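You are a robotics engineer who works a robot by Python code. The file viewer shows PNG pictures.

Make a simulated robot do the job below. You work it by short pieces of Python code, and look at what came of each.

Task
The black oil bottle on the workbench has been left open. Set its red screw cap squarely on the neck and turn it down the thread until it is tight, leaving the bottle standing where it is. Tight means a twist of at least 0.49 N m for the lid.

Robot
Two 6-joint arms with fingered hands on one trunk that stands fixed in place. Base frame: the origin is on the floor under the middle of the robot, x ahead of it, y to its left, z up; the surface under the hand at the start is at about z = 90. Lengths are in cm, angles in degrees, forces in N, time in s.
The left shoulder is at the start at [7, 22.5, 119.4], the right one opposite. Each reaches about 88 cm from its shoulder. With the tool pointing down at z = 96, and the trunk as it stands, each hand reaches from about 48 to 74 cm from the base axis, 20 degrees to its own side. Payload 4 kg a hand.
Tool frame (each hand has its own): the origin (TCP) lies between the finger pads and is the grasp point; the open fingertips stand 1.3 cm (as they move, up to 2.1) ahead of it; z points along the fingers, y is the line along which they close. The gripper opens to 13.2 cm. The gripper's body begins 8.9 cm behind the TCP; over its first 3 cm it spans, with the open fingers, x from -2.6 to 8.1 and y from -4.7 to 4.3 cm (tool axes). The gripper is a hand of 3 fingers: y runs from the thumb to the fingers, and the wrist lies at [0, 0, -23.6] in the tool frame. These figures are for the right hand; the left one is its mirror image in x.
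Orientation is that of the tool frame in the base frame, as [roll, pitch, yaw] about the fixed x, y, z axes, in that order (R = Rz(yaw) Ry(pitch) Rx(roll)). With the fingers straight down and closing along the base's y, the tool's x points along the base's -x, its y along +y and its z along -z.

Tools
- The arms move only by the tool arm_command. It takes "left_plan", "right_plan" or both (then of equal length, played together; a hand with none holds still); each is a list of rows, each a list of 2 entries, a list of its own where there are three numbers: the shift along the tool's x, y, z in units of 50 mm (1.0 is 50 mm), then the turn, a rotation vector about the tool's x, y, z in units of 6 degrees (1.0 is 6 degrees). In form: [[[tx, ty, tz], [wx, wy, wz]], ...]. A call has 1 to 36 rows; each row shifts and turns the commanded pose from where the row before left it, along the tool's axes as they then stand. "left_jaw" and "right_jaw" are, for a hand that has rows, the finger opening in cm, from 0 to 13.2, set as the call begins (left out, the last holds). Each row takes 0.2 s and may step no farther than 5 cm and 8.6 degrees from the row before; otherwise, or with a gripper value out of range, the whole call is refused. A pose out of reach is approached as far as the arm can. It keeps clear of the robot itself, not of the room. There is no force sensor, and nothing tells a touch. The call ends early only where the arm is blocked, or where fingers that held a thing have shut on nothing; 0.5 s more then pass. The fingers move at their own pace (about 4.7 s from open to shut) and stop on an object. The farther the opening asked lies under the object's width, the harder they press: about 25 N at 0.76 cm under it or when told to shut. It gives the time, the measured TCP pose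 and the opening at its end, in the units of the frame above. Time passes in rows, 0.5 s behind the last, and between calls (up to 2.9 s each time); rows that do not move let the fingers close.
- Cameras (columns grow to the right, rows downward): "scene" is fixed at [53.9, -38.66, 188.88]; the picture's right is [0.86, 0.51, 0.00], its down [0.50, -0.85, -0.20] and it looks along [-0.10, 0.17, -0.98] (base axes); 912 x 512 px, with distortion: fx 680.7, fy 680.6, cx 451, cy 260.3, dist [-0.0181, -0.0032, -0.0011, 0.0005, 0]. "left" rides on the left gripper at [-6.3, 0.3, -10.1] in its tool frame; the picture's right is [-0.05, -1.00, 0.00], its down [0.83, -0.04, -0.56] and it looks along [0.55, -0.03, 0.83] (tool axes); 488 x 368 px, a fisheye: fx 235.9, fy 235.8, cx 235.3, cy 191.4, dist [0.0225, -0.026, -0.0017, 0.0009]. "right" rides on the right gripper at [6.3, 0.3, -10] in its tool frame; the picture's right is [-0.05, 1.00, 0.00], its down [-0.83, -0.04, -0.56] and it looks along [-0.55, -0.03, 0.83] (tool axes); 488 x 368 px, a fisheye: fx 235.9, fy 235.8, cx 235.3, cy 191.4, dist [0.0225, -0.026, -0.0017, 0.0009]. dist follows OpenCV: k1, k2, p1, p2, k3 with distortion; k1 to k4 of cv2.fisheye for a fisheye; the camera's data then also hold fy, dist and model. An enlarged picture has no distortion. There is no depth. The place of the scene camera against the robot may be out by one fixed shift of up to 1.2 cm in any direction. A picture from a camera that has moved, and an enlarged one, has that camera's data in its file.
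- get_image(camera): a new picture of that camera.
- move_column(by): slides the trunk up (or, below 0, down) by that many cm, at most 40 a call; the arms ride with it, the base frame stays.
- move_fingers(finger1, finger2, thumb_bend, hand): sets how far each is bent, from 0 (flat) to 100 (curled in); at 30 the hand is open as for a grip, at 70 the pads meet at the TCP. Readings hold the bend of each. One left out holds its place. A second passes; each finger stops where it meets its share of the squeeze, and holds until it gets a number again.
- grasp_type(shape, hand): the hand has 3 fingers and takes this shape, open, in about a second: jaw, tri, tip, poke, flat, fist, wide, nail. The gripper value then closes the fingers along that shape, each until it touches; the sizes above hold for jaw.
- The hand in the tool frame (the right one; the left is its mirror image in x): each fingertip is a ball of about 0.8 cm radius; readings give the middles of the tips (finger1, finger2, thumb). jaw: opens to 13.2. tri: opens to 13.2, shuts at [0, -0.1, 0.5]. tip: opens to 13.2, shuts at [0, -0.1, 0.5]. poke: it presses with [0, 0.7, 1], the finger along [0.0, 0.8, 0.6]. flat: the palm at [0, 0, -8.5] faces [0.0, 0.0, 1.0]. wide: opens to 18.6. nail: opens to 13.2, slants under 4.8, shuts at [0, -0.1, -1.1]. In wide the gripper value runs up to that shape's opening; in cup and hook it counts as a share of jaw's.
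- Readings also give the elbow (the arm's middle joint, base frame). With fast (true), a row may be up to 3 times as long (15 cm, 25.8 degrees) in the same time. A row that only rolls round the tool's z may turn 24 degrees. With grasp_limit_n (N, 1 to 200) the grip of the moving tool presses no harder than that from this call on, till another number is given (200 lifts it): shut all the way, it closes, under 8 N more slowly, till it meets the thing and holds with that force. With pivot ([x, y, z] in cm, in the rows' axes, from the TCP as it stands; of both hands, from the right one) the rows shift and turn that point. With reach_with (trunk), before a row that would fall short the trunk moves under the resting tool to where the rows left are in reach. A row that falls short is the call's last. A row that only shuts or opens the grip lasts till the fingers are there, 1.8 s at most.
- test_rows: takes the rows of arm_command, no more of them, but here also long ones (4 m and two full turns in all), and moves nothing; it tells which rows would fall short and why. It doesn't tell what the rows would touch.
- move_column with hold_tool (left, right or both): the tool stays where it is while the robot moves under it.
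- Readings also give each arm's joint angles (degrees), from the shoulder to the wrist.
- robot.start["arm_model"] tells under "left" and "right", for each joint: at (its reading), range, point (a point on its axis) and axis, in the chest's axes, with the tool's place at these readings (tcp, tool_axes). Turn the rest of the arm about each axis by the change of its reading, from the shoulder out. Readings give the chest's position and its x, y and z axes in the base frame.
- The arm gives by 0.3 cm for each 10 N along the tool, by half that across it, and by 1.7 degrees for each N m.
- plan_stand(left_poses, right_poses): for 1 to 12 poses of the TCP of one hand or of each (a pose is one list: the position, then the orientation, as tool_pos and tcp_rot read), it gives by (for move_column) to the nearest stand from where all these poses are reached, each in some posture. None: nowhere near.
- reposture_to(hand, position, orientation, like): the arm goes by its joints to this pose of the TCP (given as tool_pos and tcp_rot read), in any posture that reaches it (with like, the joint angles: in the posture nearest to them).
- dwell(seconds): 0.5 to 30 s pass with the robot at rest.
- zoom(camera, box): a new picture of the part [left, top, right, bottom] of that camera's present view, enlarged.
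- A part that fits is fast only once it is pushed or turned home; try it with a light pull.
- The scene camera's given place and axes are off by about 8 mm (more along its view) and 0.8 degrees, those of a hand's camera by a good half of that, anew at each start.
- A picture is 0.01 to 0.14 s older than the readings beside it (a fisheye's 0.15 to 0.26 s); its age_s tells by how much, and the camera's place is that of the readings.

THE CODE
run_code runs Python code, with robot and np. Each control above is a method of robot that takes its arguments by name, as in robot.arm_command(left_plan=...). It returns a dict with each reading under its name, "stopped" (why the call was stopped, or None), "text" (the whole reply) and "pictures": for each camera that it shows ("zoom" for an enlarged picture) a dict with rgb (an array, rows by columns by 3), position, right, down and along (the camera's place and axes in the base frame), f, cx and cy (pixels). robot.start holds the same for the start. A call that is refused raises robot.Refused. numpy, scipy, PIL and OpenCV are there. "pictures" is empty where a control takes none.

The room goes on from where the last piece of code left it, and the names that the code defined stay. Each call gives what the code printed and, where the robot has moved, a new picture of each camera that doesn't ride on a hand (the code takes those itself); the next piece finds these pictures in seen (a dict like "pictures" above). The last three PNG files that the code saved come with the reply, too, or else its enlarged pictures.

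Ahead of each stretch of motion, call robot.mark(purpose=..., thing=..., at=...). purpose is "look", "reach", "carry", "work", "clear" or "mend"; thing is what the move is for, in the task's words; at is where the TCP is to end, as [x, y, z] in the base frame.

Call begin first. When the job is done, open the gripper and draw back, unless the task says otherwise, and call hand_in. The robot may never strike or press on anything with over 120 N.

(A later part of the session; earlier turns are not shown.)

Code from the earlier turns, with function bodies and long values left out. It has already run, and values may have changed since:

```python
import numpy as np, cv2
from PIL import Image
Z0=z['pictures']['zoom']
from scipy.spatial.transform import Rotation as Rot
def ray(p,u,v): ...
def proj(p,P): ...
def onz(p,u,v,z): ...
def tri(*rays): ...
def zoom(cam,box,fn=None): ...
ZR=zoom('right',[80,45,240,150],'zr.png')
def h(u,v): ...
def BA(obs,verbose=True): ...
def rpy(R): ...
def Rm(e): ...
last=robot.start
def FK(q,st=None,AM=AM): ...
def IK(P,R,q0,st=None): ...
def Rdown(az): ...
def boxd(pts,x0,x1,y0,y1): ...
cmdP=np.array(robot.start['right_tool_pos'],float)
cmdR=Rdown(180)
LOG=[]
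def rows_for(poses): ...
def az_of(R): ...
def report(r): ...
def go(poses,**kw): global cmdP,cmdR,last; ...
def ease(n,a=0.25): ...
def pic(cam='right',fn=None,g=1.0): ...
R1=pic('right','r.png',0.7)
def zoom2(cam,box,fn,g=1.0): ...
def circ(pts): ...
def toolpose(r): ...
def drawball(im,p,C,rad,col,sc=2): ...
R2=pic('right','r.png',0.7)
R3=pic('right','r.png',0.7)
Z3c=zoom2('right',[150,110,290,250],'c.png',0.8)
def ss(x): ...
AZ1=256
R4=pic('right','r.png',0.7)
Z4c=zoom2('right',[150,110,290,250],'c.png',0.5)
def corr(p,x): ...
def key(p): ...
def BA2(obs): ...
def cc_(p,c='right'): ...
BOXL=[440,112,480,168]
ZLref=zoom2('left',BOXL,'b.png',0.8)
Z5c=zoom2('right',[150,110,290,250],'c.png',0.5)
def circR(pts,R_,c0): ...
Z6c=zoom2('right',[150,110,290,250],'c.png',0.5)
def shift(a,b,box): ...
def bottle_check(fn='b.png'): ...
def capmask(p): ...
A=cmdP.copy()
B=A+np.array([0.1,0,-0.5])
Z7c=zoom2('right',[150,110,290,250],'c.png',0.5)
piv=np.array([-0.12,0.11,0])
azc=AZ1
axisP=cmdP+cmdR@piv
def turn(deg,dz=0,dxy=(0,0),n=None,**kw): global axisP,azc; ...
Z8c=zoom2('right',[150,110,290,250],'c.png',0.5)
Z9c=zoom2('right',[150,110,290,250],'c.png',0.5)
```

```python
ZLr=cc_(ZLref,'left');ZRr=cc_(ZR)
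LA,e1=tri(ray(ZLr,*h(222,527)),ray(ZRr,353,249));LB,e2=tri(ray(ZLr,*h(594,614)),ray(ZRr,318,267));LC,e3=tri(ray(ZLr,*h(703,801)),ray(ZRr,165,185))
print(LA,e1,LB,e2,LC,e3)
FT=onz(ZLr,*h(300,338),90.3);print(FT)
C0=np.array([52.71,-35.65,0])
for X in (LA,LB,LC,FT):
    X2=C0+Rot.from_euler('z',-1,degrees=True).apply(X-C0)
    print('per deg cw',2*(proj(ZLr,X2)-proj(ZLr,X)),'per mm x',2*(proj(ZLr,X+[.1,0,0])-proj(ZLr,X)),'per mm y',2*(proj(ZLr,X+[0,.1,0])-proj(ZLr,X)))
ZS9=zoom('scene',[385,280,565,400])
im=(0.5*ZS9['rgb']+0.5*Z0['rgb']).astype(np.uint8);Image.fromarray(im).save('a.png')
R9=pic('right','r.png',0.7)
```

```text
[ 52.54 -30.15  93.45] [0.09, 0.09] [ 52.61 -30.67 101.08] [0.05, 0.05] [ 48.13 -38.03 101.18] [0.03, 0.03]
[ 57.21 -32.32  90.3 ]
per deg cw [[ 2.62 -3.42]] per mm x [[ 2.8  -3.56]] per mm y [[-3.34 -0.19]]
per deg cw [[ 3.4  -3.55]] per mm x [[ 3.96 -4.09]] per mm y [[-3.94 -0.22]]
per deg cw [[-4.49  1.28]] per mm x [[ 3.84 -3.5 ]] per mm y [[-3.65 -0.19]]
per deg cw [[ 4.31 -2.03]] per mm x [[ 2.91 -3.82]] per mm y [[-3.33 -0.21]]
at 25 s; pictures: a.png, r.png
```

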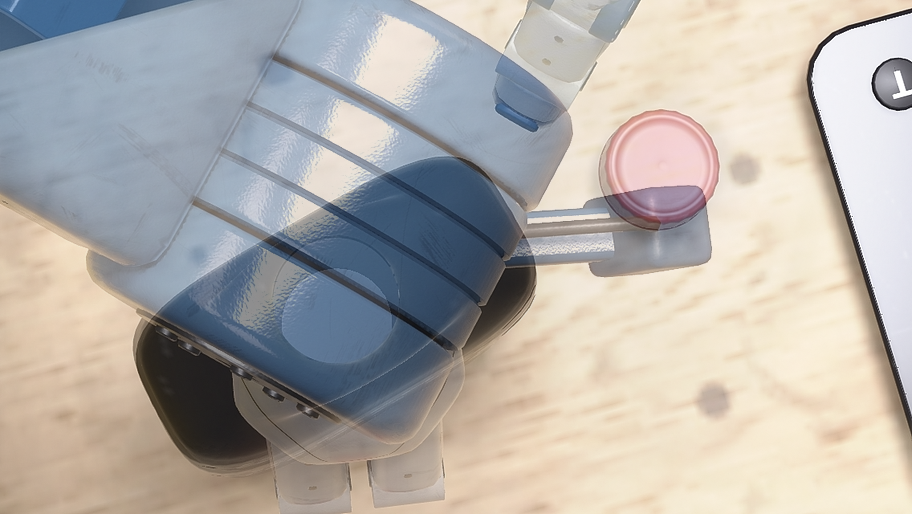

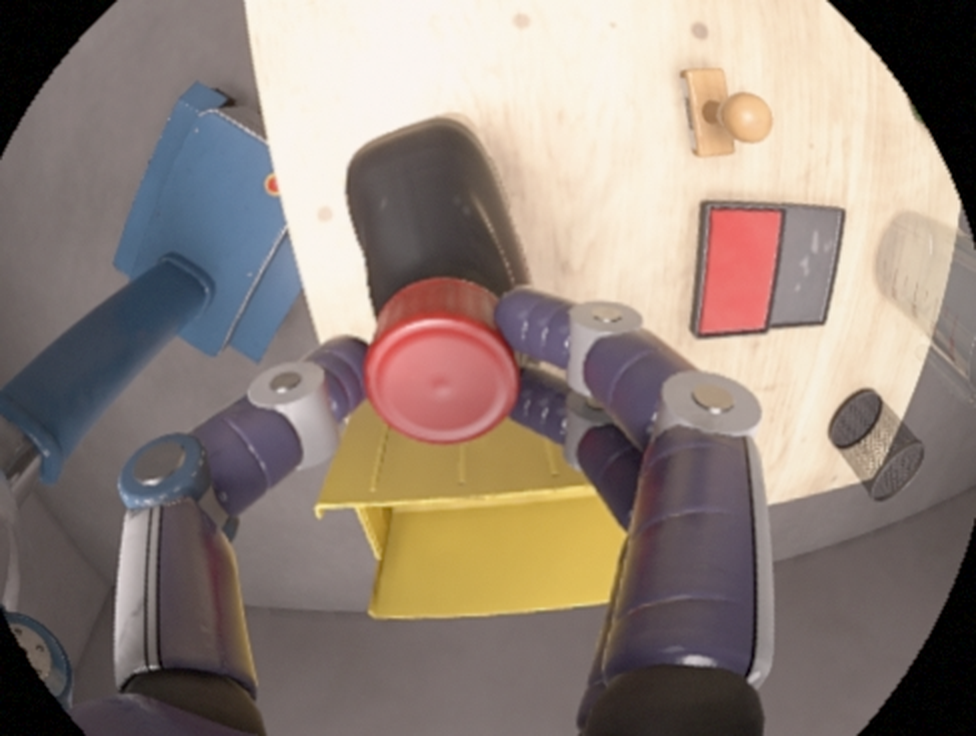

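```python
from scipy.optimize import minimize
from scipy.ndimage import map_coordinates,gaussian_filter
nrm=np.cross(LB-LA,LC-LB);nrm/=np.linalg.norm(nrm)
gp=np.array([LA+(LB-LA)*a+(LC-LB)*b for a in np.linspace(-.06,1.06,90) for b in np.linspace(-.08,.95,50)])
def gray(p): return gaussian_filter(cv2.cvtColor(p['rgb'],cv2.COLOR_RGB2GRAY).astype(float),1.0)
def samp(g,uv): return map_coordinates(g,[uv[:,1],uv[:,0]],order=1,mode='nearest')
gref=samp(gray(ZLref),proj(ZLr,gp))
def bottle_rot(fn=None):
    p=zoom2('left',BOXL,fn,0.8) if fn else zoom('left',BOXL)
    g=gray(p);k=shift(ZLref,p,(20,50,200,170))[:2]/2
    def f(x):
        X=C0+Rot.from_euler('z',-x[0],degrees=True).apply(gp-C0)+[x[1],x[2],0]
        return -np.corrcoef(gref,samp(g,proj(ZLr,X)+k))[0,1]
    t0=min(np.arange(-5,45,1.),key=lambda t:f([t,0,0]))
    so=minimize(f,[t0,0,0],method='Nelder-Mead',options=dict(initial_simplex=np.array([[t0,0,0],[t0+1,0,0],[t0,.1,0],[t0,0,.1]])))
    print('   bottle cw deg, dx, dy',so.x,round(-so.fun,3));return so.x[0]
bottle_rot()
BOXC=[178,134,264,224]
CP=[zoom2('right',BOXC,'a.png',0.7)]
robot.mark(purpose='work',thing='red screw cap',at=[52.8,-35.6,112.1])
ps=[]
for dg,dz in [(2,-.17),(5,-.35),(10,-.35),(15,-.35)]:
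    R=Rdown(azc-dg);ps.append((axisP+[0,0,dz]-R@piv,R))
r=go(ps);azc-=15;axisP=axisP+[0,0,-.35]
bottle_rot('b.png')
CP.append(zoom2('right',BOXC,'c.png',0.7))
```

```text
bottle cw deg, dx, dy [ 2.89 -0.04 -0.02] 0.978
t 26.5 stop None pos [ 52.87 -35.58 112.08] dP [-0.18  0.23  0.73] az 20.3 dRot(tool) [-0.3  0.2 -0.3] open 3.17
   q [160.0, 23.1, 0.0, 92.9, -23.8, -66.0, 71.0] tips [[1.14, 2.19, 0.5], [-1.2, 2.29, 0.53], [-0.04, -2.37, 0.26]] bend [62.0, 61.0, 60.0] chest [2.08, 0.14, 119.38]
   bottle cw deg, dx, dy [ 3.09 -0.   -0.05] 0.972
at 26 s; pictures: scene, a.png, b.png, c.png
```

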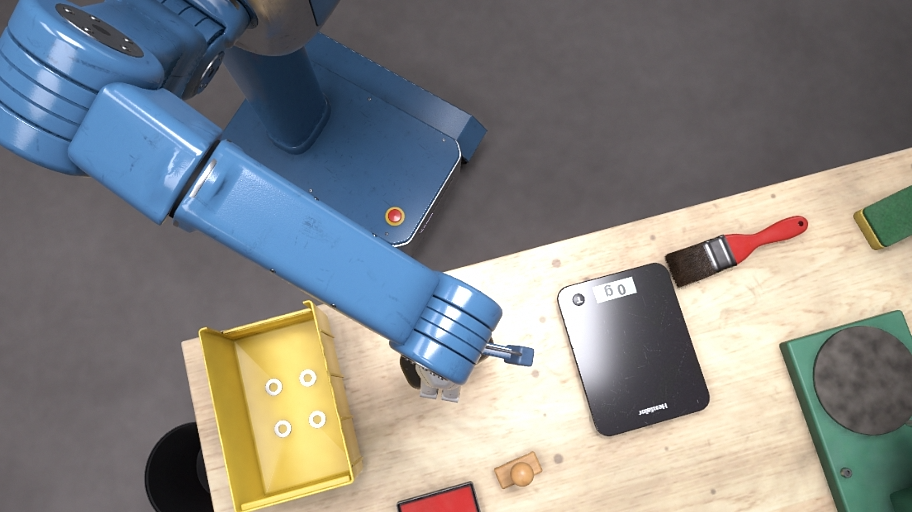

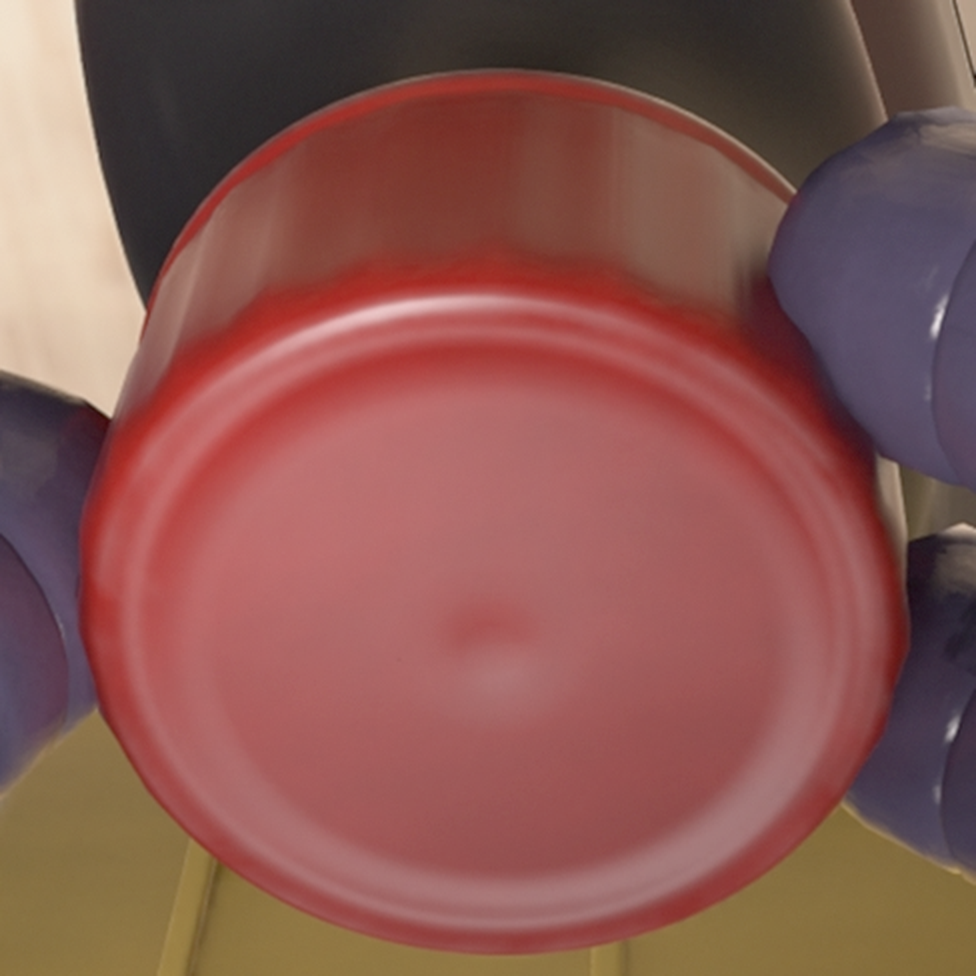

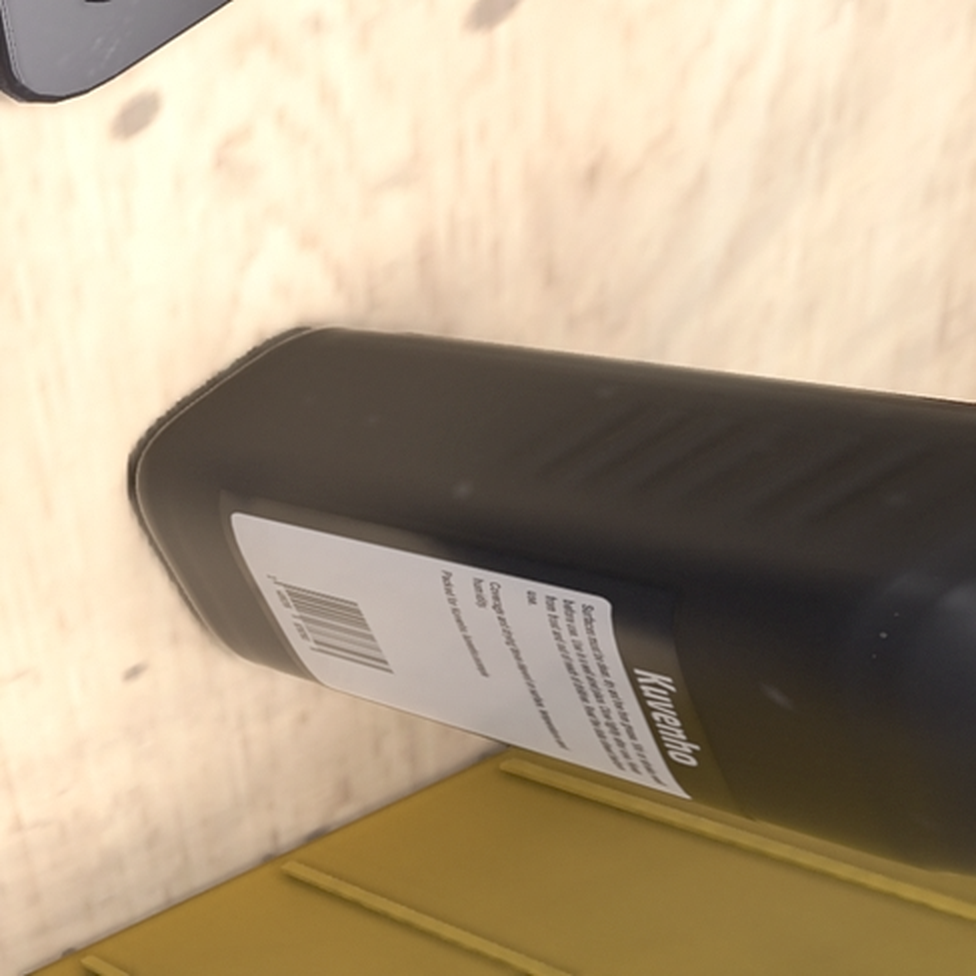

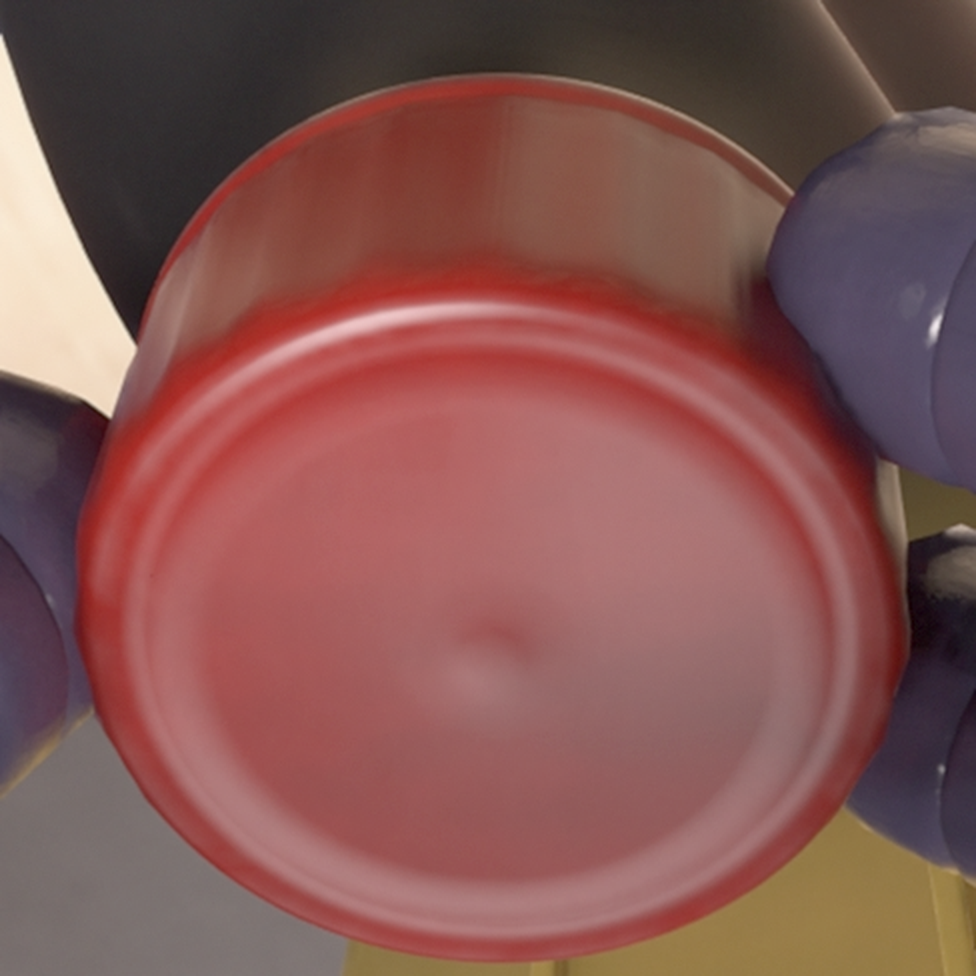

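```python
def lag(r): return -np.degrees(Rot.from_matrix(cmdR.T@Rm(r['right_tcp_rot'])).as_rotvec())[2]
b0=3.1
for dg in (42,28,28):
    r=turn(dg,dz=-0.02)
    b=bottle_rot('b.png');CP.append(zoom2('right',BOXC,'c.png',0.7))
    if b-b0>2 or lag(r)>0.75 or r['stopped']: break
    b0=b
```

```text
t 27.9 stop None pos [ 52.89 -35.78 112.  ] dP [-0.23  0.12  0.67] az -21.5 dRot(tool) [ 0.1  0.5 -0.5] open 3.17
   q [160.1, 23.5, 0.0, 92.8, -24.0, -66.0, 112.9] tips [[1.14, 2.19, 0.5], [-1.2, 2.29, 0.53], [-0.04, -2.37, 0.26]] bend [62.0, 61.0, 60.0] chest [2.12, 0.1, 119.38]
   turned in all 278
   bottle cw deg, dx, dy [24.14  0.07 -0.4 ] 0.878
at 28 s; pictures: scene, b.png, c.png
```

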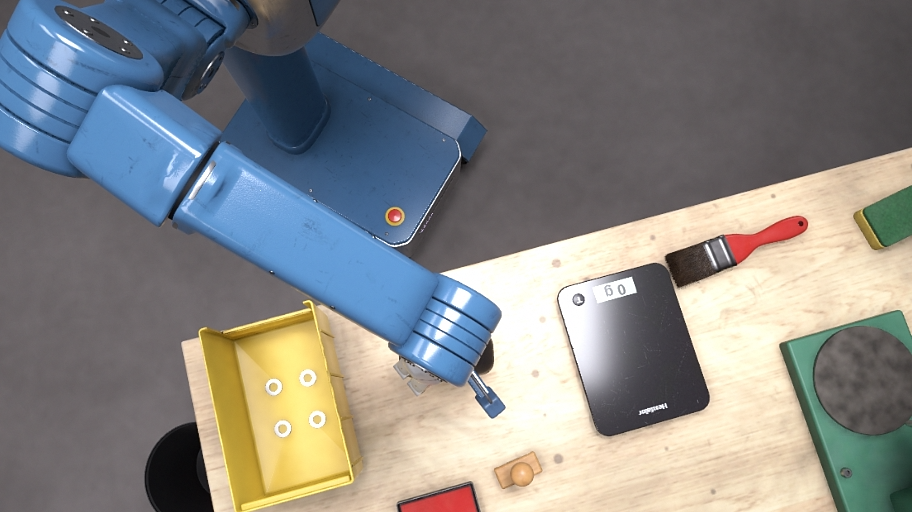

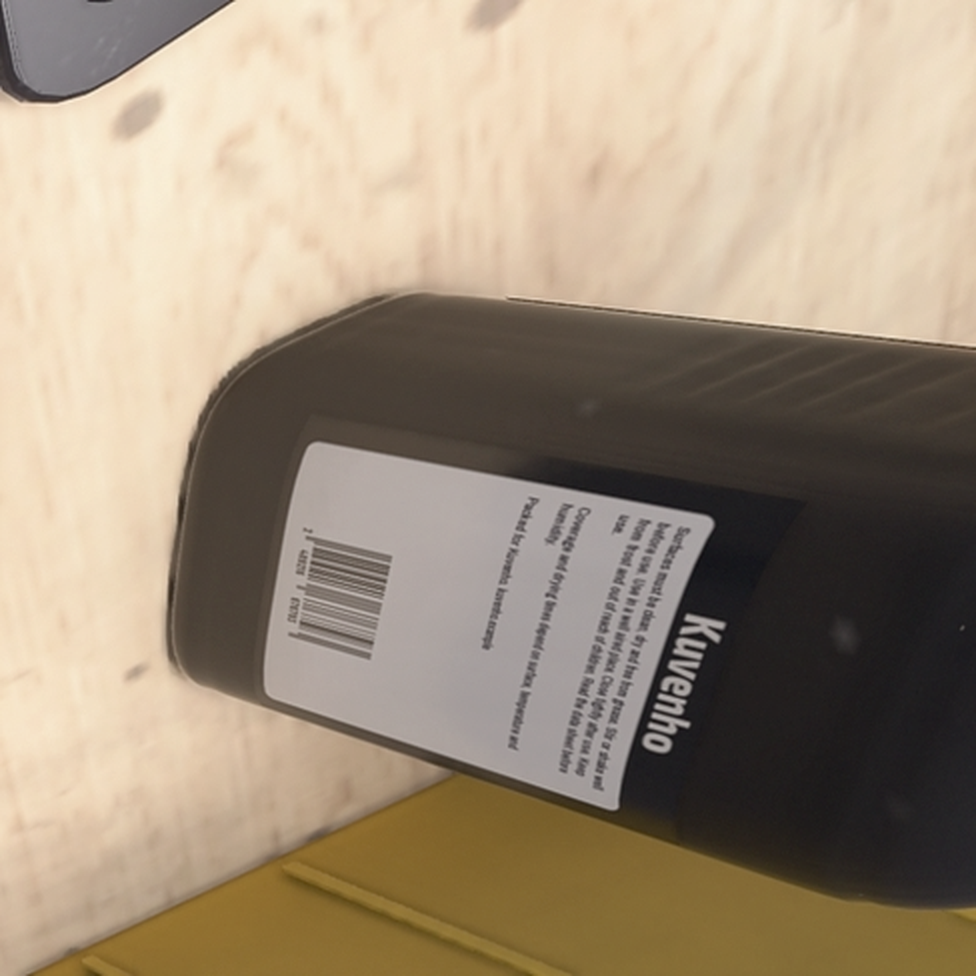

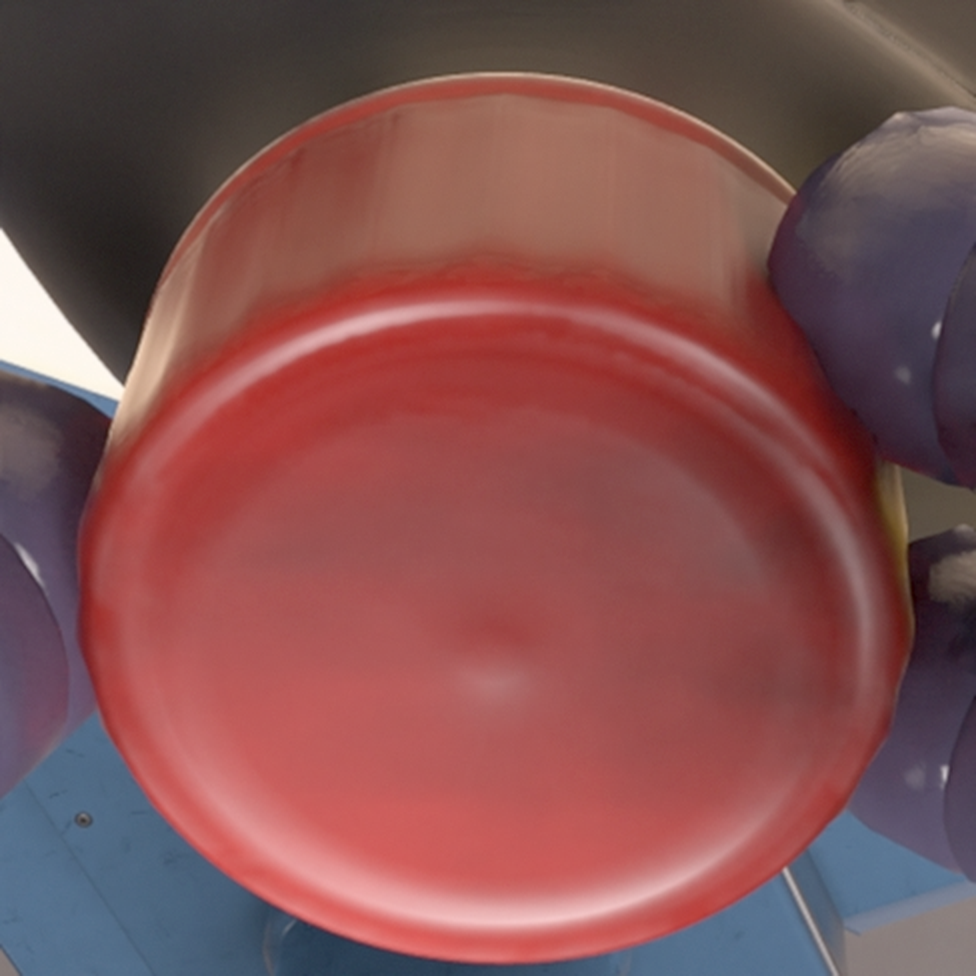

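```python
def FK2(q,st):
    p,R=FK(q,robot.start)
    L=Rot.from_euler('y',0.0191).as_matrix()
    return L@p,L@R
for cP,cR,r_ in LOG:
    p,R=FK2(r_['right_joint angles'],r_);Pt,Rt=toolpose(r_)
    print(r_['t'],'fk-cmd',p-cP,np.degrees(Rot.from_matrix(R@cR.T).as_rotvec()),'| meas-cmd',Pt-cP,np.degrees(Rot.from_matrix(Rt@cR.T).as_rotvec()),r_['chest axes'][2],r_['left_tool_pos'])
def camrot(p,cR):
    B=np.stack([p['right'],p['down'],p['along']],1);B0=np.array([[-0.0532,0.9985,-0.0006],[0,0,0],[-0.5542,-0.0291,0.8319]]);B0[1]=np.cross(B0[2],B0[0])
    return np.degrees(Rot.from_matrix(B@B0@cR.T).as_rotvec())
for p,i in [(R1,0),(R2,1),(R3,3),(R4,4),(Z5c,5),(Z6c,6),(Z7c,7),(Z8c,8),(Z9c,9),(CP[1],10),(CP[2],11)]:
    print(i,camrot(p,LOG[i][1]),p['position']-LOG[i][0]-LOG[i][1]@[6.3,.3,-10])
g_=robot.get_image(camera='right');print(g_['text'],[k for k in g_])
Image.fromarray(g_['pictures']['right']['rgb']).resize((976,736),Image.LANCZOS).save('r.png')
print(last['text'])
```

```text
4.8 fk-cmd [-0.19 -0.13  0.06] [-0.05  0.11  0.15] | meas-cmd [-0.24 -0.09  0.04] [-0.13  0.18  0.2 ] [0.0189, 0.0, 0.9998] [54.84, 22.5, 124.02]
7.0 fk-cmd [-0.21 -0.06  0.06] [-0.03  0.09  0.13] | meas-cmd [-0.29 -0.06 -0.04] [-0.13  0.18  0.2 ] [0.0192, 0.0, 0.9998] [54.87, 22.5, 124.01]
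8.3 fk-cmd [-0.28 -0.08  0.06] [0.   0.19 0.14] | meas-cmd [-0.3  -0.04  0.16] [-0.13  0.18  0.2 ] [0.0191, 0.0, 0.9998] [54.86, 22.5, 124.02]
10.0 fk-cmd [-0.23 -0.08  0.15] [0.   0.09 0.14] | meas-cmd [-0.3  -0.05  0.17] [-0.13  0.18  0.2 ] [0.0192, 0.0, 0.9998] [54.87, 22.5, 124.01]
16.2 fk-cmd [-0.12 -0.08  0.07] [ 0.02 -0.07 -0.04] | meas-cmd [-0.17 -0.01  0.04] [ 0.07 -0.12 -0.1 ] [0.0192, 0.0, 0.9998] [54.88, 22.5, 124.01]
17.3 fk-cmd [-0.1  -0.08  0.  ] [0.09 0.03 0.05] | meas-cmd [-0.05  0.07 -0.15] [ 0.1  -0.02 -0.  ] [0.0192, -0.0001, 0.9998] [54.88, 22.49, 124.01]
18.7 fk-cmd [-0.2  -0.04  0.08] [0.11 0.06 0.09] | meas-cmd [-0.28 -0.01  0.07] [ 0.1  -0.02 -0.  ] [0.0191, 0.0005, 0.9998] [54.86, 22.55, 124.0]
19.4 fk-cmd [-0.09 -0.07  0.45] [ 0.07 -0.01 -0.03] | meas-cmd [-0.13  0.15  0.58] [ 0.07 -0.12 -0.  ] [0.0181, 0.0007, 0.9998] [54.61, 22.59, 123.94]
21.9 fk-cmd [-0.1  -0.    0.39] [-0.05 -0.3   0.27] | meas-cmd [-0.25  0.13  0.31] [-0.14 -0.28  0.4 ] [0.0179, 0.0003, 0.9998] [54.59, 22.54, 123.97]
25.4 fk-cmd [-0.1   0.04  0.42] [-0.15 -0.29  0.38] | meas-cmd [-0.22  0.18  0.46] [-0.21 -0.39  0.4 ] [0.018, 0.0006, 0.9998] [54.6, 22.57, 123.96]
26.5 fk-cmd [ 0.02 -0.06  0.66] [-0.2  -0.26  0.33] | meas-cmd [-0.18  0.23  0.73] [-0.21 -0.29  0.3 ] [0.0171, 0.0012, 0.9999] [54.43, 22.6, 123.95]
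27.9 fk-cmd [-0.02 -0.14  0.72] [-0.03 -0.45  0.33] | meas-cmd [-0.23  0.12  0.67] [-0.09 -0.5   0.5 ] [0.0175, 0.0008, 0.9998] [54.46, 22.56, 123.96]
0 [-0.03  0.19  0.17] [-0.24  0.16  0.06]
1 [-0.06  0.18  0.23] [-0.37  0.15  0.02]
3 [-0.07  0.18  0.17] [-0.26  0.11  0.11]
4 [ 0.18 -0.08 -0.16] [-0.23  0.21  0.07]
5 [ 0.17 -0.01  0.19] [-0.12  0.22 -0.03]
6 [ 0.15 -0.01 -0.01] [-0.35  0.29  0.24]
7 [ 0.04 -0.11  0.1 ] [-0.25  0.25  0.52]
8 [-0.17 -0.37  0.33] [-0.33  0.25  0.34]
9 [-0.1  -0.32  0.43] [-0.38  0.33  0.61]
10 [-0.16 -0.31  0.4 ] [-0.34  0.42  0.81]
11 [-0.07 -0.54  0.41] [-0.45  0.3   0.8 ]
taken ['stopped', 'text', 'taken', 'pictures']
t: 27.9
left_tool_pos: [54.46, 22.56, 123.96]
left_tcp_rot: [-179.8, -0.1, -179.9]
left_opening: 13.19
left_shape: jaw
left_bend: [30.0, 30.0, 30.0]
left_fingertips: [[-1.22, 7.39, 0.49], [1.21, 7.33, 0.53], [0.0, -7.55, 0.41]]
left_joint angles: [161.5, 0.0, 0.0, 77.7, 0.0, -82.9, 90.0]
left_elbow: [20.21, 22.36, 148.9]
right_tool_pos: [52.89, -35.78, 112.0]
right_tcp_rot: [-179.9, -0.5, -21.5]
right_opening: 3.17
right_shape: jaw
right_bend: [62.0, 61.0, 60.0]
right_fingertips: [[1.14, 2.19, 0.5], [-1.2, 2.29, 0.53], [-0.04, -2.37, 0.26]]
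right_joint angles: [160.1, 23.5, 0.0, 92.8, -24.0, -66.0, 112.9]
right_elbow: [19.87, -35.29, 146.3]
right joints allow a turn about the tool's z of: [60.0, -280.0]
trunk travel left (down, up): [-72.7, 11.3]
chest position: [2.12, 0.1, 119.38]
chest axes: [[0.9998, 0.0, -0.0175], [0.0, 1.0, -0.0008], [0.0175, 0.0008, 0.9998]]
at 28 s; pictures: r.png
```

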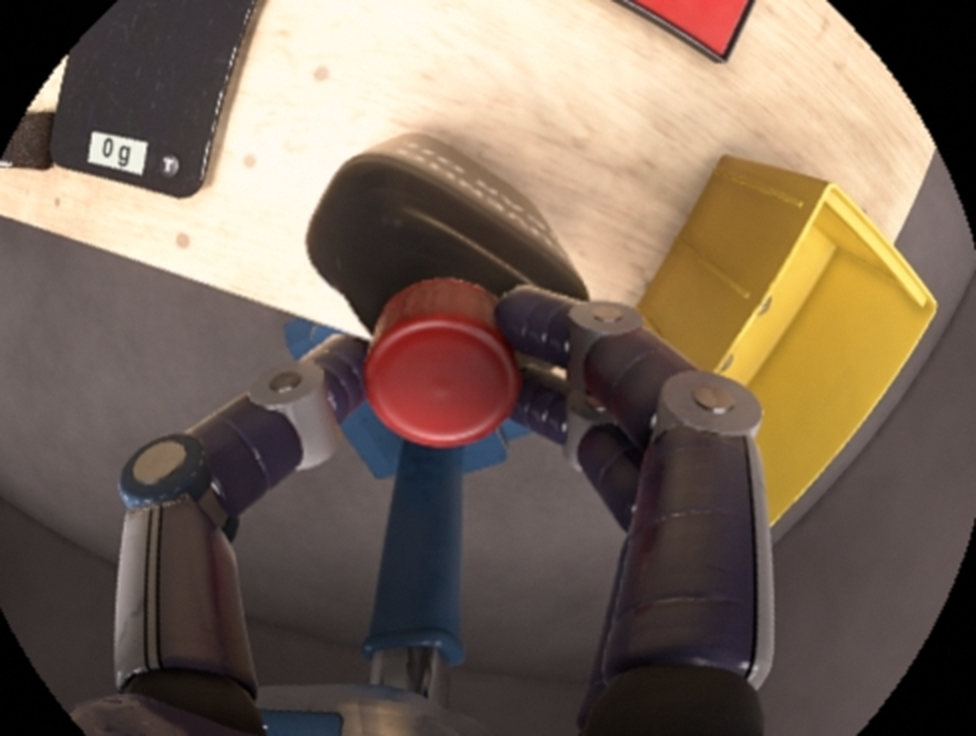

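```python
p=zoom('left',BOXL);k=shift(ZLref,p,(20,50,200,170))[:2]/2
ref=[(222,527),(594,614),(703,801)];now=[(311,441),(716,516),(619,811)]
XA=np.array([onz(ZLr,*h(*u),X[2]) for u,X in zip(ref,(LA,LB,LC))]);XB=np.array([onz(ZLr,*(np.array(h(*u))-k),X[2]) for u,X in zip(now,(LA,LB,LC))])
print(XA,XB)
a0=np.degrees(np.arctan2(*(XA[1]-XA[2])[[1,0]]));a1=np.degrees(np.arctan2(*(XB[1]-XB[2])[[1,0]]));print(a0,a1,a0-a1,np.linalg.norm(XA[1]-XA[2]),np.linalg.norm(XB[1]-XB[2]))
print(XB-(C0+Rot.from_euler('z',a1-a0,degrees=True).apply(XA-C0)))
ZS11=zoom('scene',[385,280,565,400],'a.png')
Z11=zoom2('right',[130,50,320,240],'c.png',0.5)
```

```text
[[ 52.62 -30.18  93.45]
 [ 52.65 -30.7  101.08]
 [ 48.15 -38.05 101.18]] [[ 54.83 -30.8   93.45]
 [ 54.86 -31.37 101.08]
 [ 47.59 -36.21 101.18]]
58.50627580326589 33.638803362552125 24.86747244071377 8.615375064835666 8.730509712347654
[[-0.1  -0.14  0.  ]
 [ 0.12 -0.24  0.  ]
 [ 0.02 -0.3   0.  ]]
at 28 s; pictures: a.png, c.png
```

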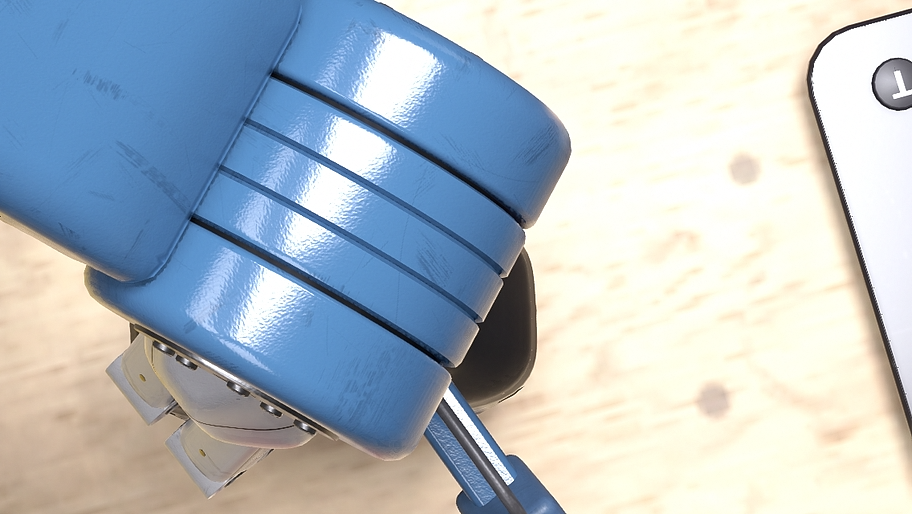

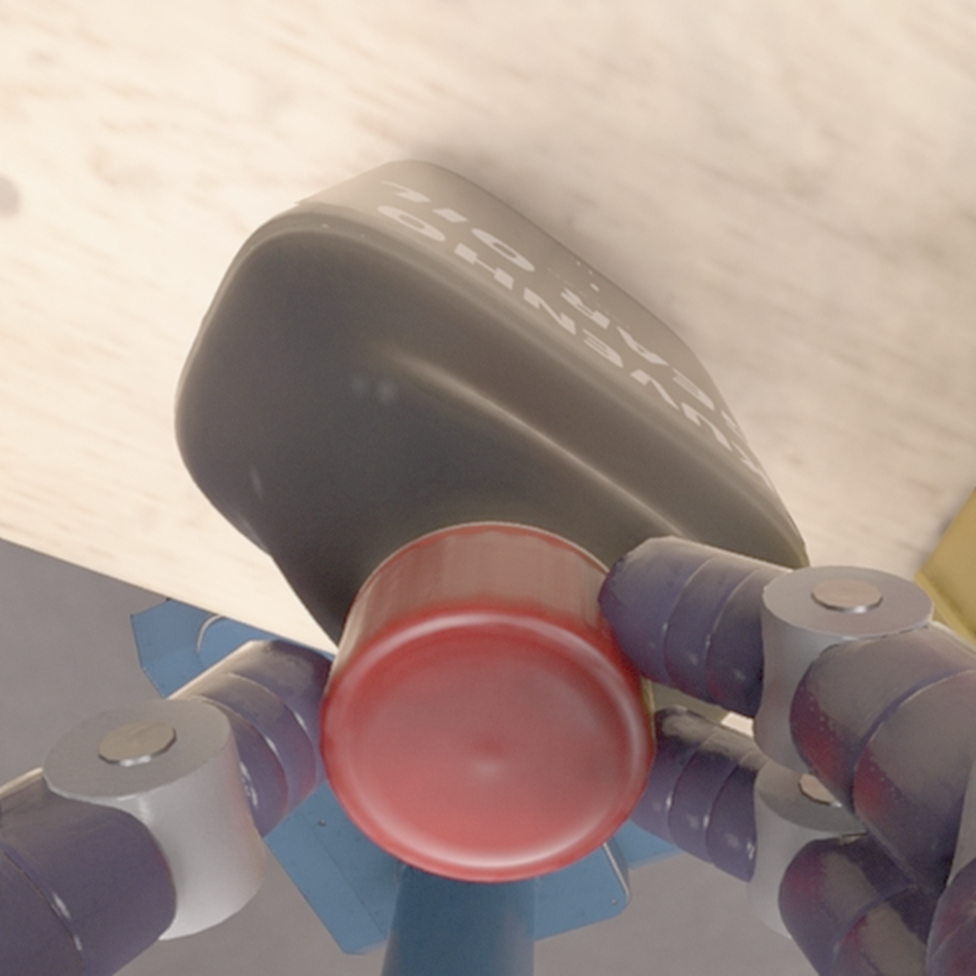

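```python
def path(steps,**kw):
    # steps: (deg clockwise, dz) cumulative from the present pose
    global azc,axisP
    ps=[]
    for dg,dz in steps:
        R=Rdown(azc-dg);ps.append((axisP+[0,0,dz]-R@piv,R))
    r=go(ps,**kw);azc-=steps[-1][0];axisP=axisP+[0,0,steps[-1][1]]
    p_,R_=FK2(r['right_joint angles'],r)
    print('   turned in all',AZ1-azc,'fk-cmd',p_-cmdP,np.degrees(Rot.from_matrix(R_@cmdR.T).as_rotvec()),r['chest axes'][2],r['left_tool_pos'])
    return r
def look():
    b=bottle_rot('b.png');CP.append(zoom2('right',BOXC,'c.png',0.7));print('   cam rot',camrot(CP[-1],cmdR),'cam z',CP[-1]['position'][2]-10-cmdP[2],'cap vs bottle',round(AZ1-azc-b,1));return b
robot.mark(purpose='mend',thing='black oil bottle',at=[52.9,-35.7,112.1])
r=path([(-0.2,.4),(-0.6,.78),(-3,.8),(-9,.8),(-16,.8),(-23,.8),(-28,.8),(-30,.8)])
look()
```

```text
t 29.7 stop None pos [ 52.97 -35.9  112.13] dP [-0.11 -0.07 -0.  ] az 7.7 dRot(tool) [-0.2 -0.1  0.3] open 3.19
   q [160.0, 23.0, 0.0, 92.4, -23.6, -66.8, 83.3] tips [[1.14, 2.19, 0.5], [-1.2, 2.29, 0.53], [-0.04, -2.37, 0.26]] bend [61.0, 61.0, 60.0] chest [2.22, 0.01, 119.29]
   turned in all 248 fk-cmd [-0.06 -0.1   0.15] [-0.2   0.09 -0.2 ] [0.0191, 0.0, 0.9998] [54.83, 22.56, 123.92]
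   bottle cw deg, dx, dy [ 3.22  0.12 -0.19] 0.986
   cam rot [-0.17  0.08 -0.17] cam z 0.03999999999999204 cap vs bottle 244.8
at 30 s; pictures: scene, b.png, c.png
```

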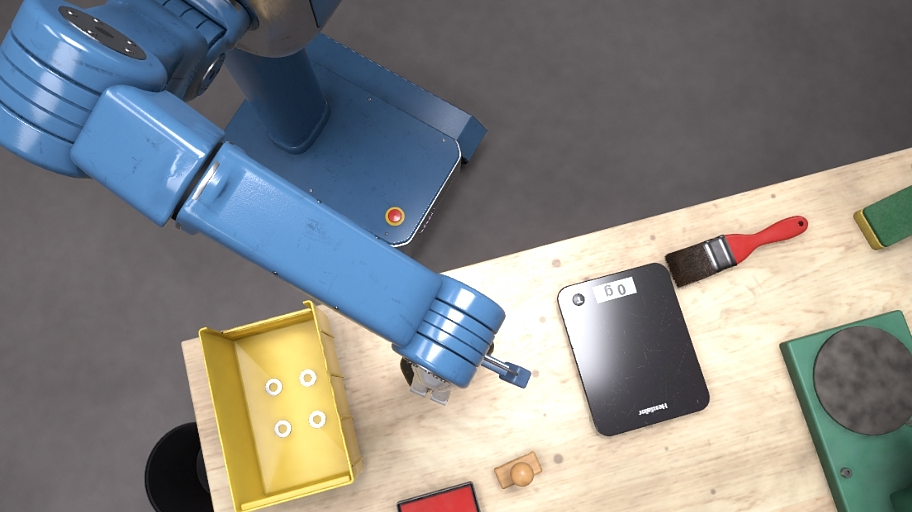

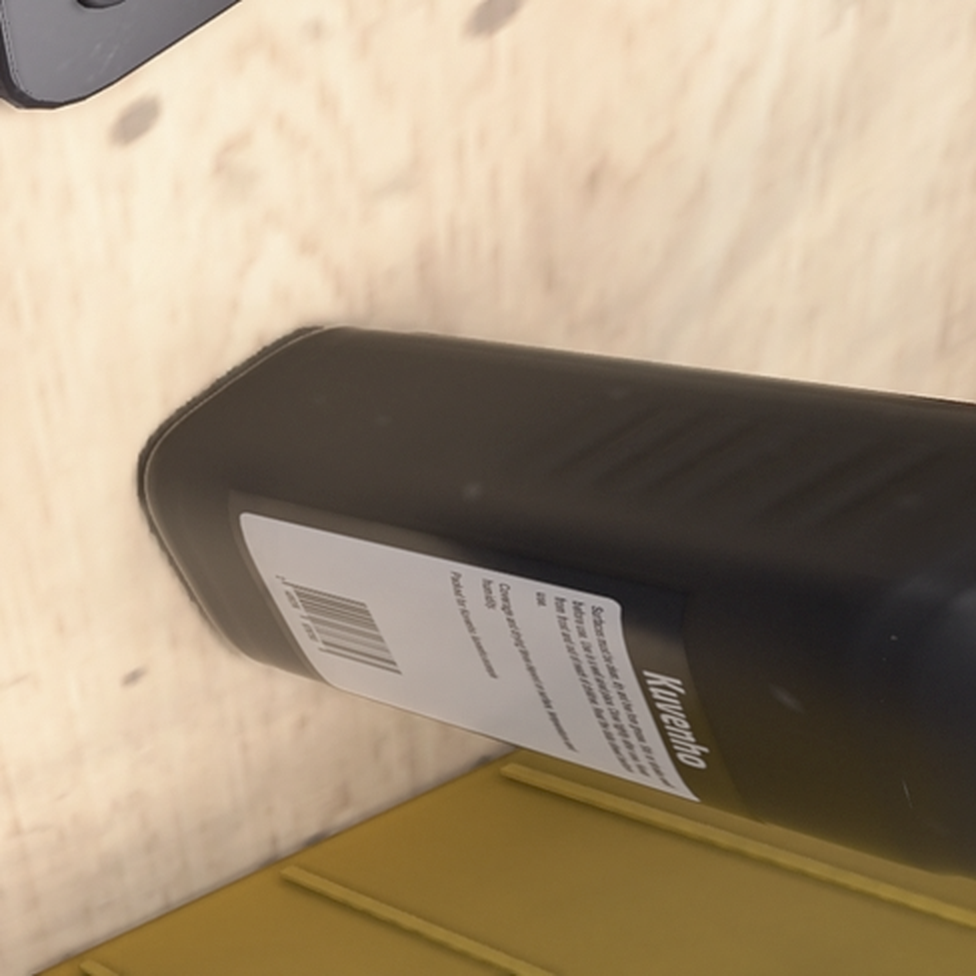

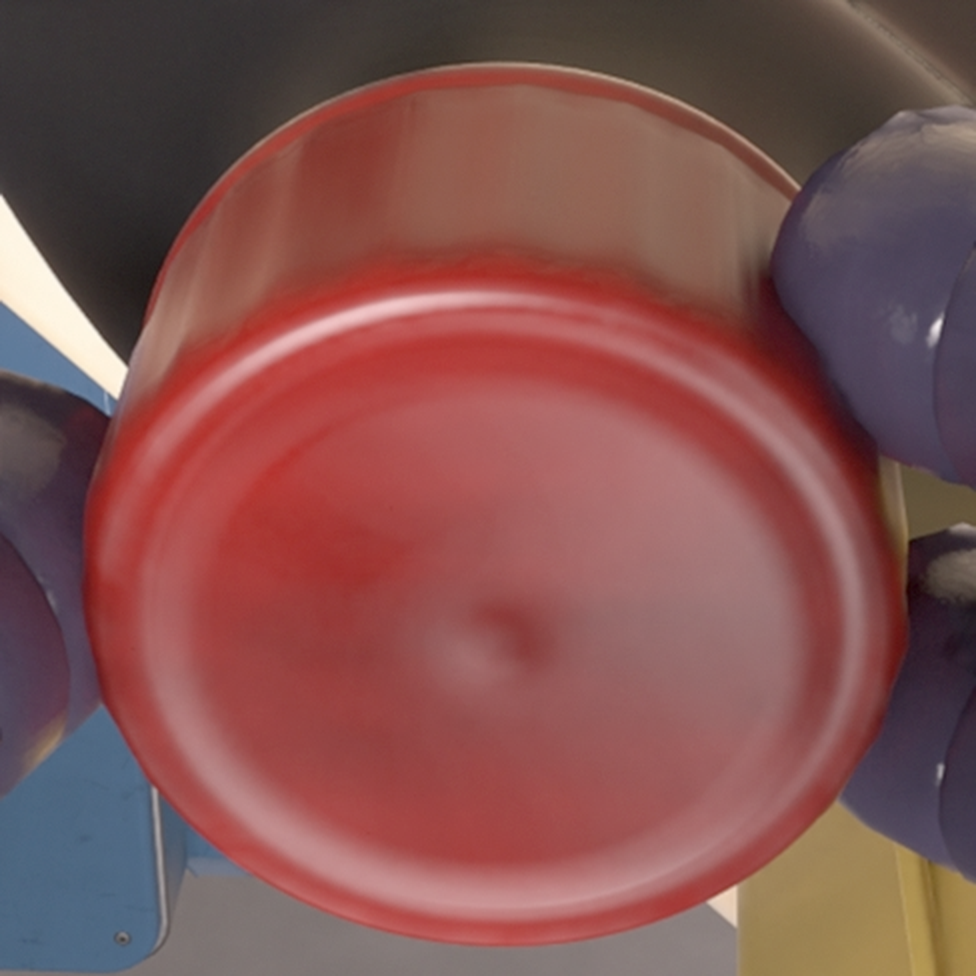

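```python
robot.mark(purpose='work',thing='red screw cap',at=[52.9,-35.8,111.95])
r=path([(0.3,-.4),(0.8,-.8),(1.6,-1.1),(3,-1.3),(5,-1.3),(7,-1.3),(9,-1.3),(11,-1.3)])
look()
```

```text
t 31.6 stop None pos [ 52.76 -35.77 112.08] dP [-0.34  0.08  1.25] az -2.3 dRot(tool) [-0.4  0.4 -0.7] open 3.21
   q [159.9, 23.3, 0.0, 92.9, -24.1, -65.9, 93.7] tips [[1.14, 2.19, 0.5], [-1.2, 2.29, 0.53], [-0.04, -2.37, 0.26]] bend [62.0, 61.0, 60.0] chest [2.03, 0.08, 119.4]
   turned in all 259 fk-cmd [-0.01 -0.17  1.06] [-0.29 -0.26  0.68] [0.0169, 0.0013, 0.9999] [54.49, 22.66, 124.03]
   bottle cw deg, dx, dy [ 5.49  0.06 -0.26] 0.961
   cam rot [-0.39 -0.41  0.86] cam z 1.1799999999999926 cap vs bottle 253.5
at 32 s; pictures: scene, b.png, c.png
```

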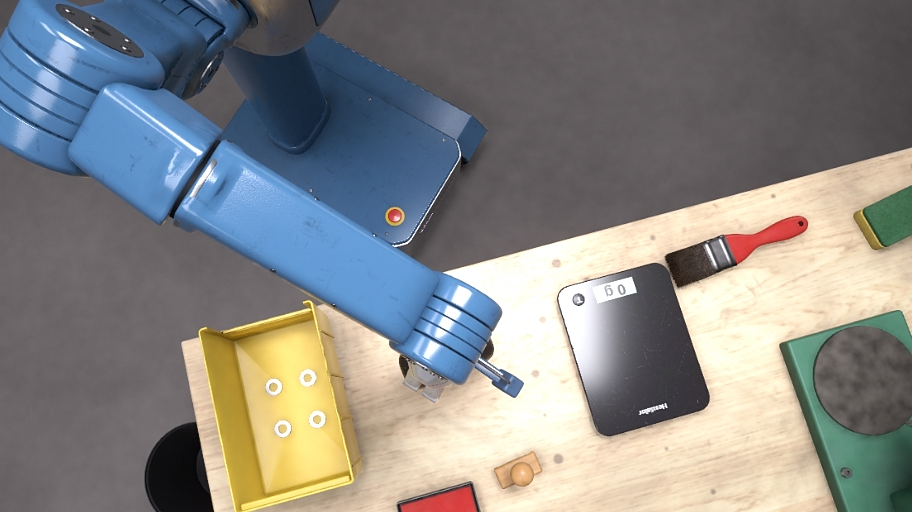

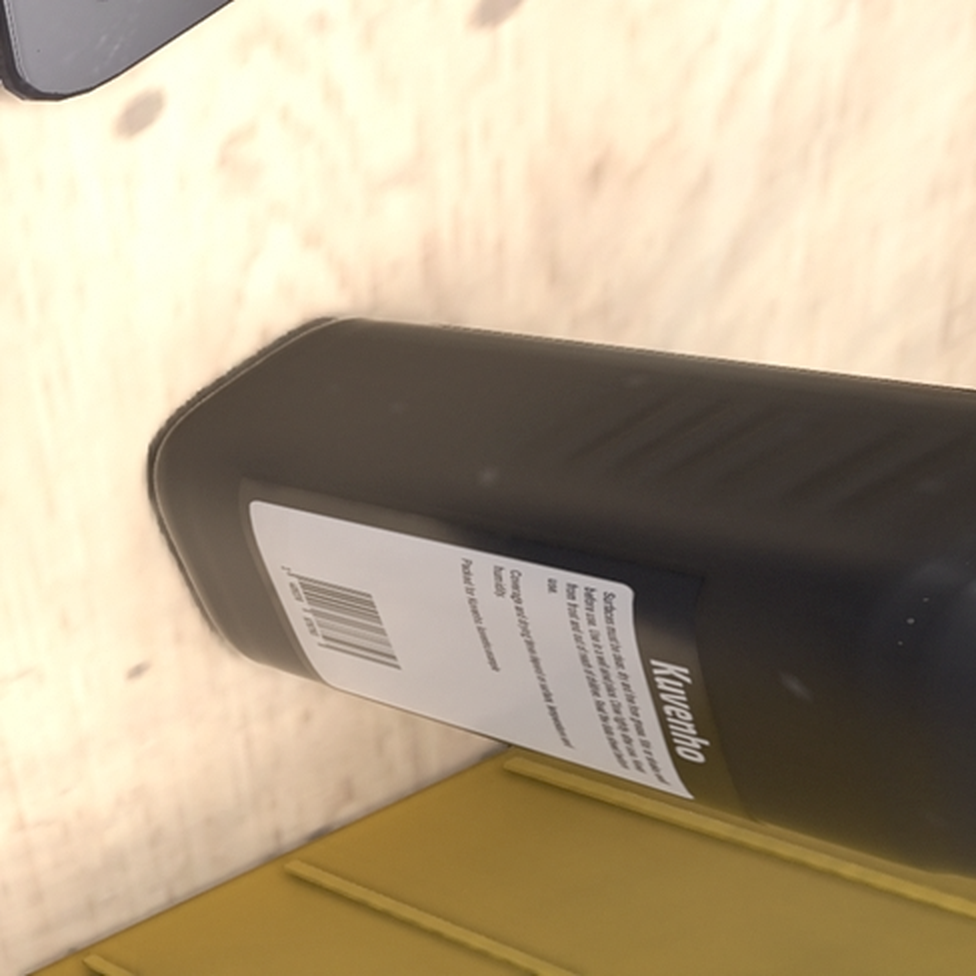

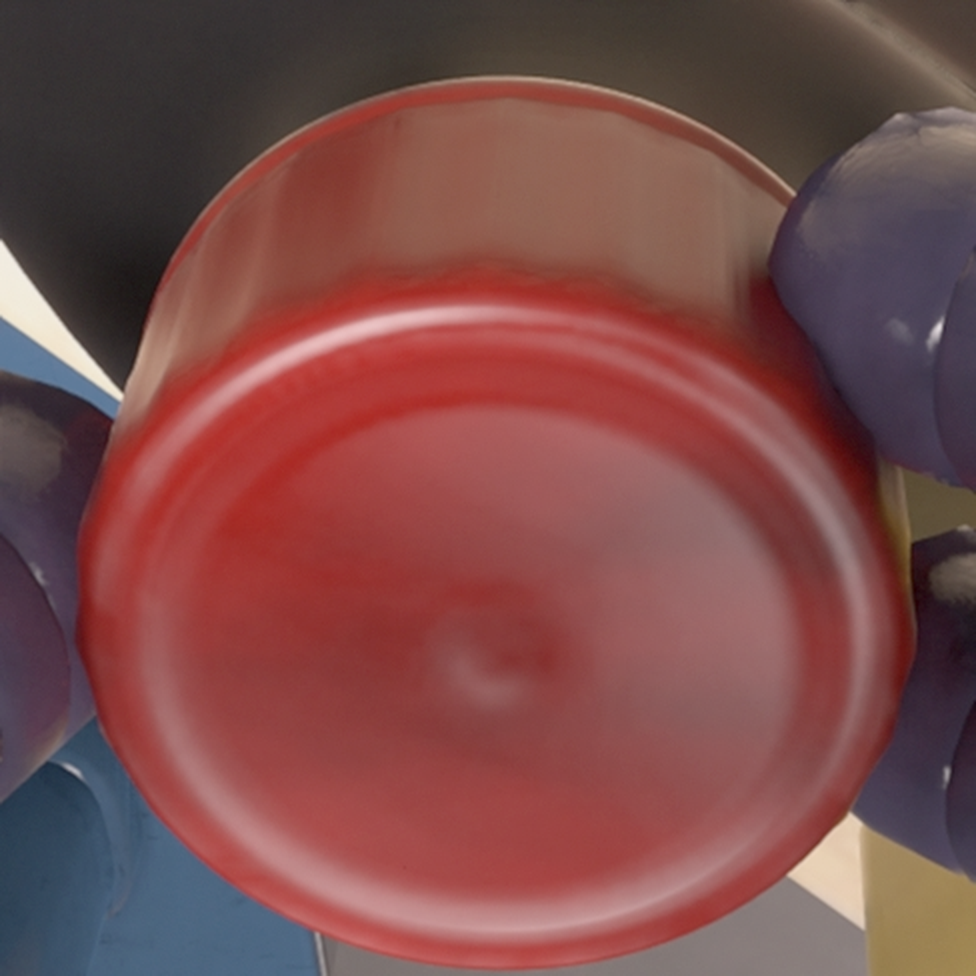

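```python
r=path([(0.3,-.2),(1,-.4),(3,-.42),(5,-.42),(7,-.42)])
look()
```

```text
t 32.9 stop None pos [ 52.93 -35.81 111.87] dP [-0.18  0.06  1.46] az -9.1 dRot(tool) [-0.39  0.8  -0.9 ] open 3.28
   q [159.9, 23.3, 0.0, 93.2, -24.3, -65.3, 100.8] tips [[1.16, 2.2, 0.34], [-1.29, 2.38, 0.45], [-0.04, -2.37, 0.26]] bend [62.0, 61.0, 60.0] chest [1.97, 0.07, 119.33]
   turned in all 266 fk-cmd [ 0.06 -0.14  1.34] [-0.41 -0.59  0.78] [0.016, 0.0017, 0.9999] [54.46, 22.72, 124.01]
   bottle cw deg, dx, dy [ 9.24 -0.02 -0.22] 0.923
   cam rot [-0.48 -0.75  0.96] cam z 1.6699999999999875 cap vs bottle 256.8
at 33 s; pictures: scene, b.png, c.png
```

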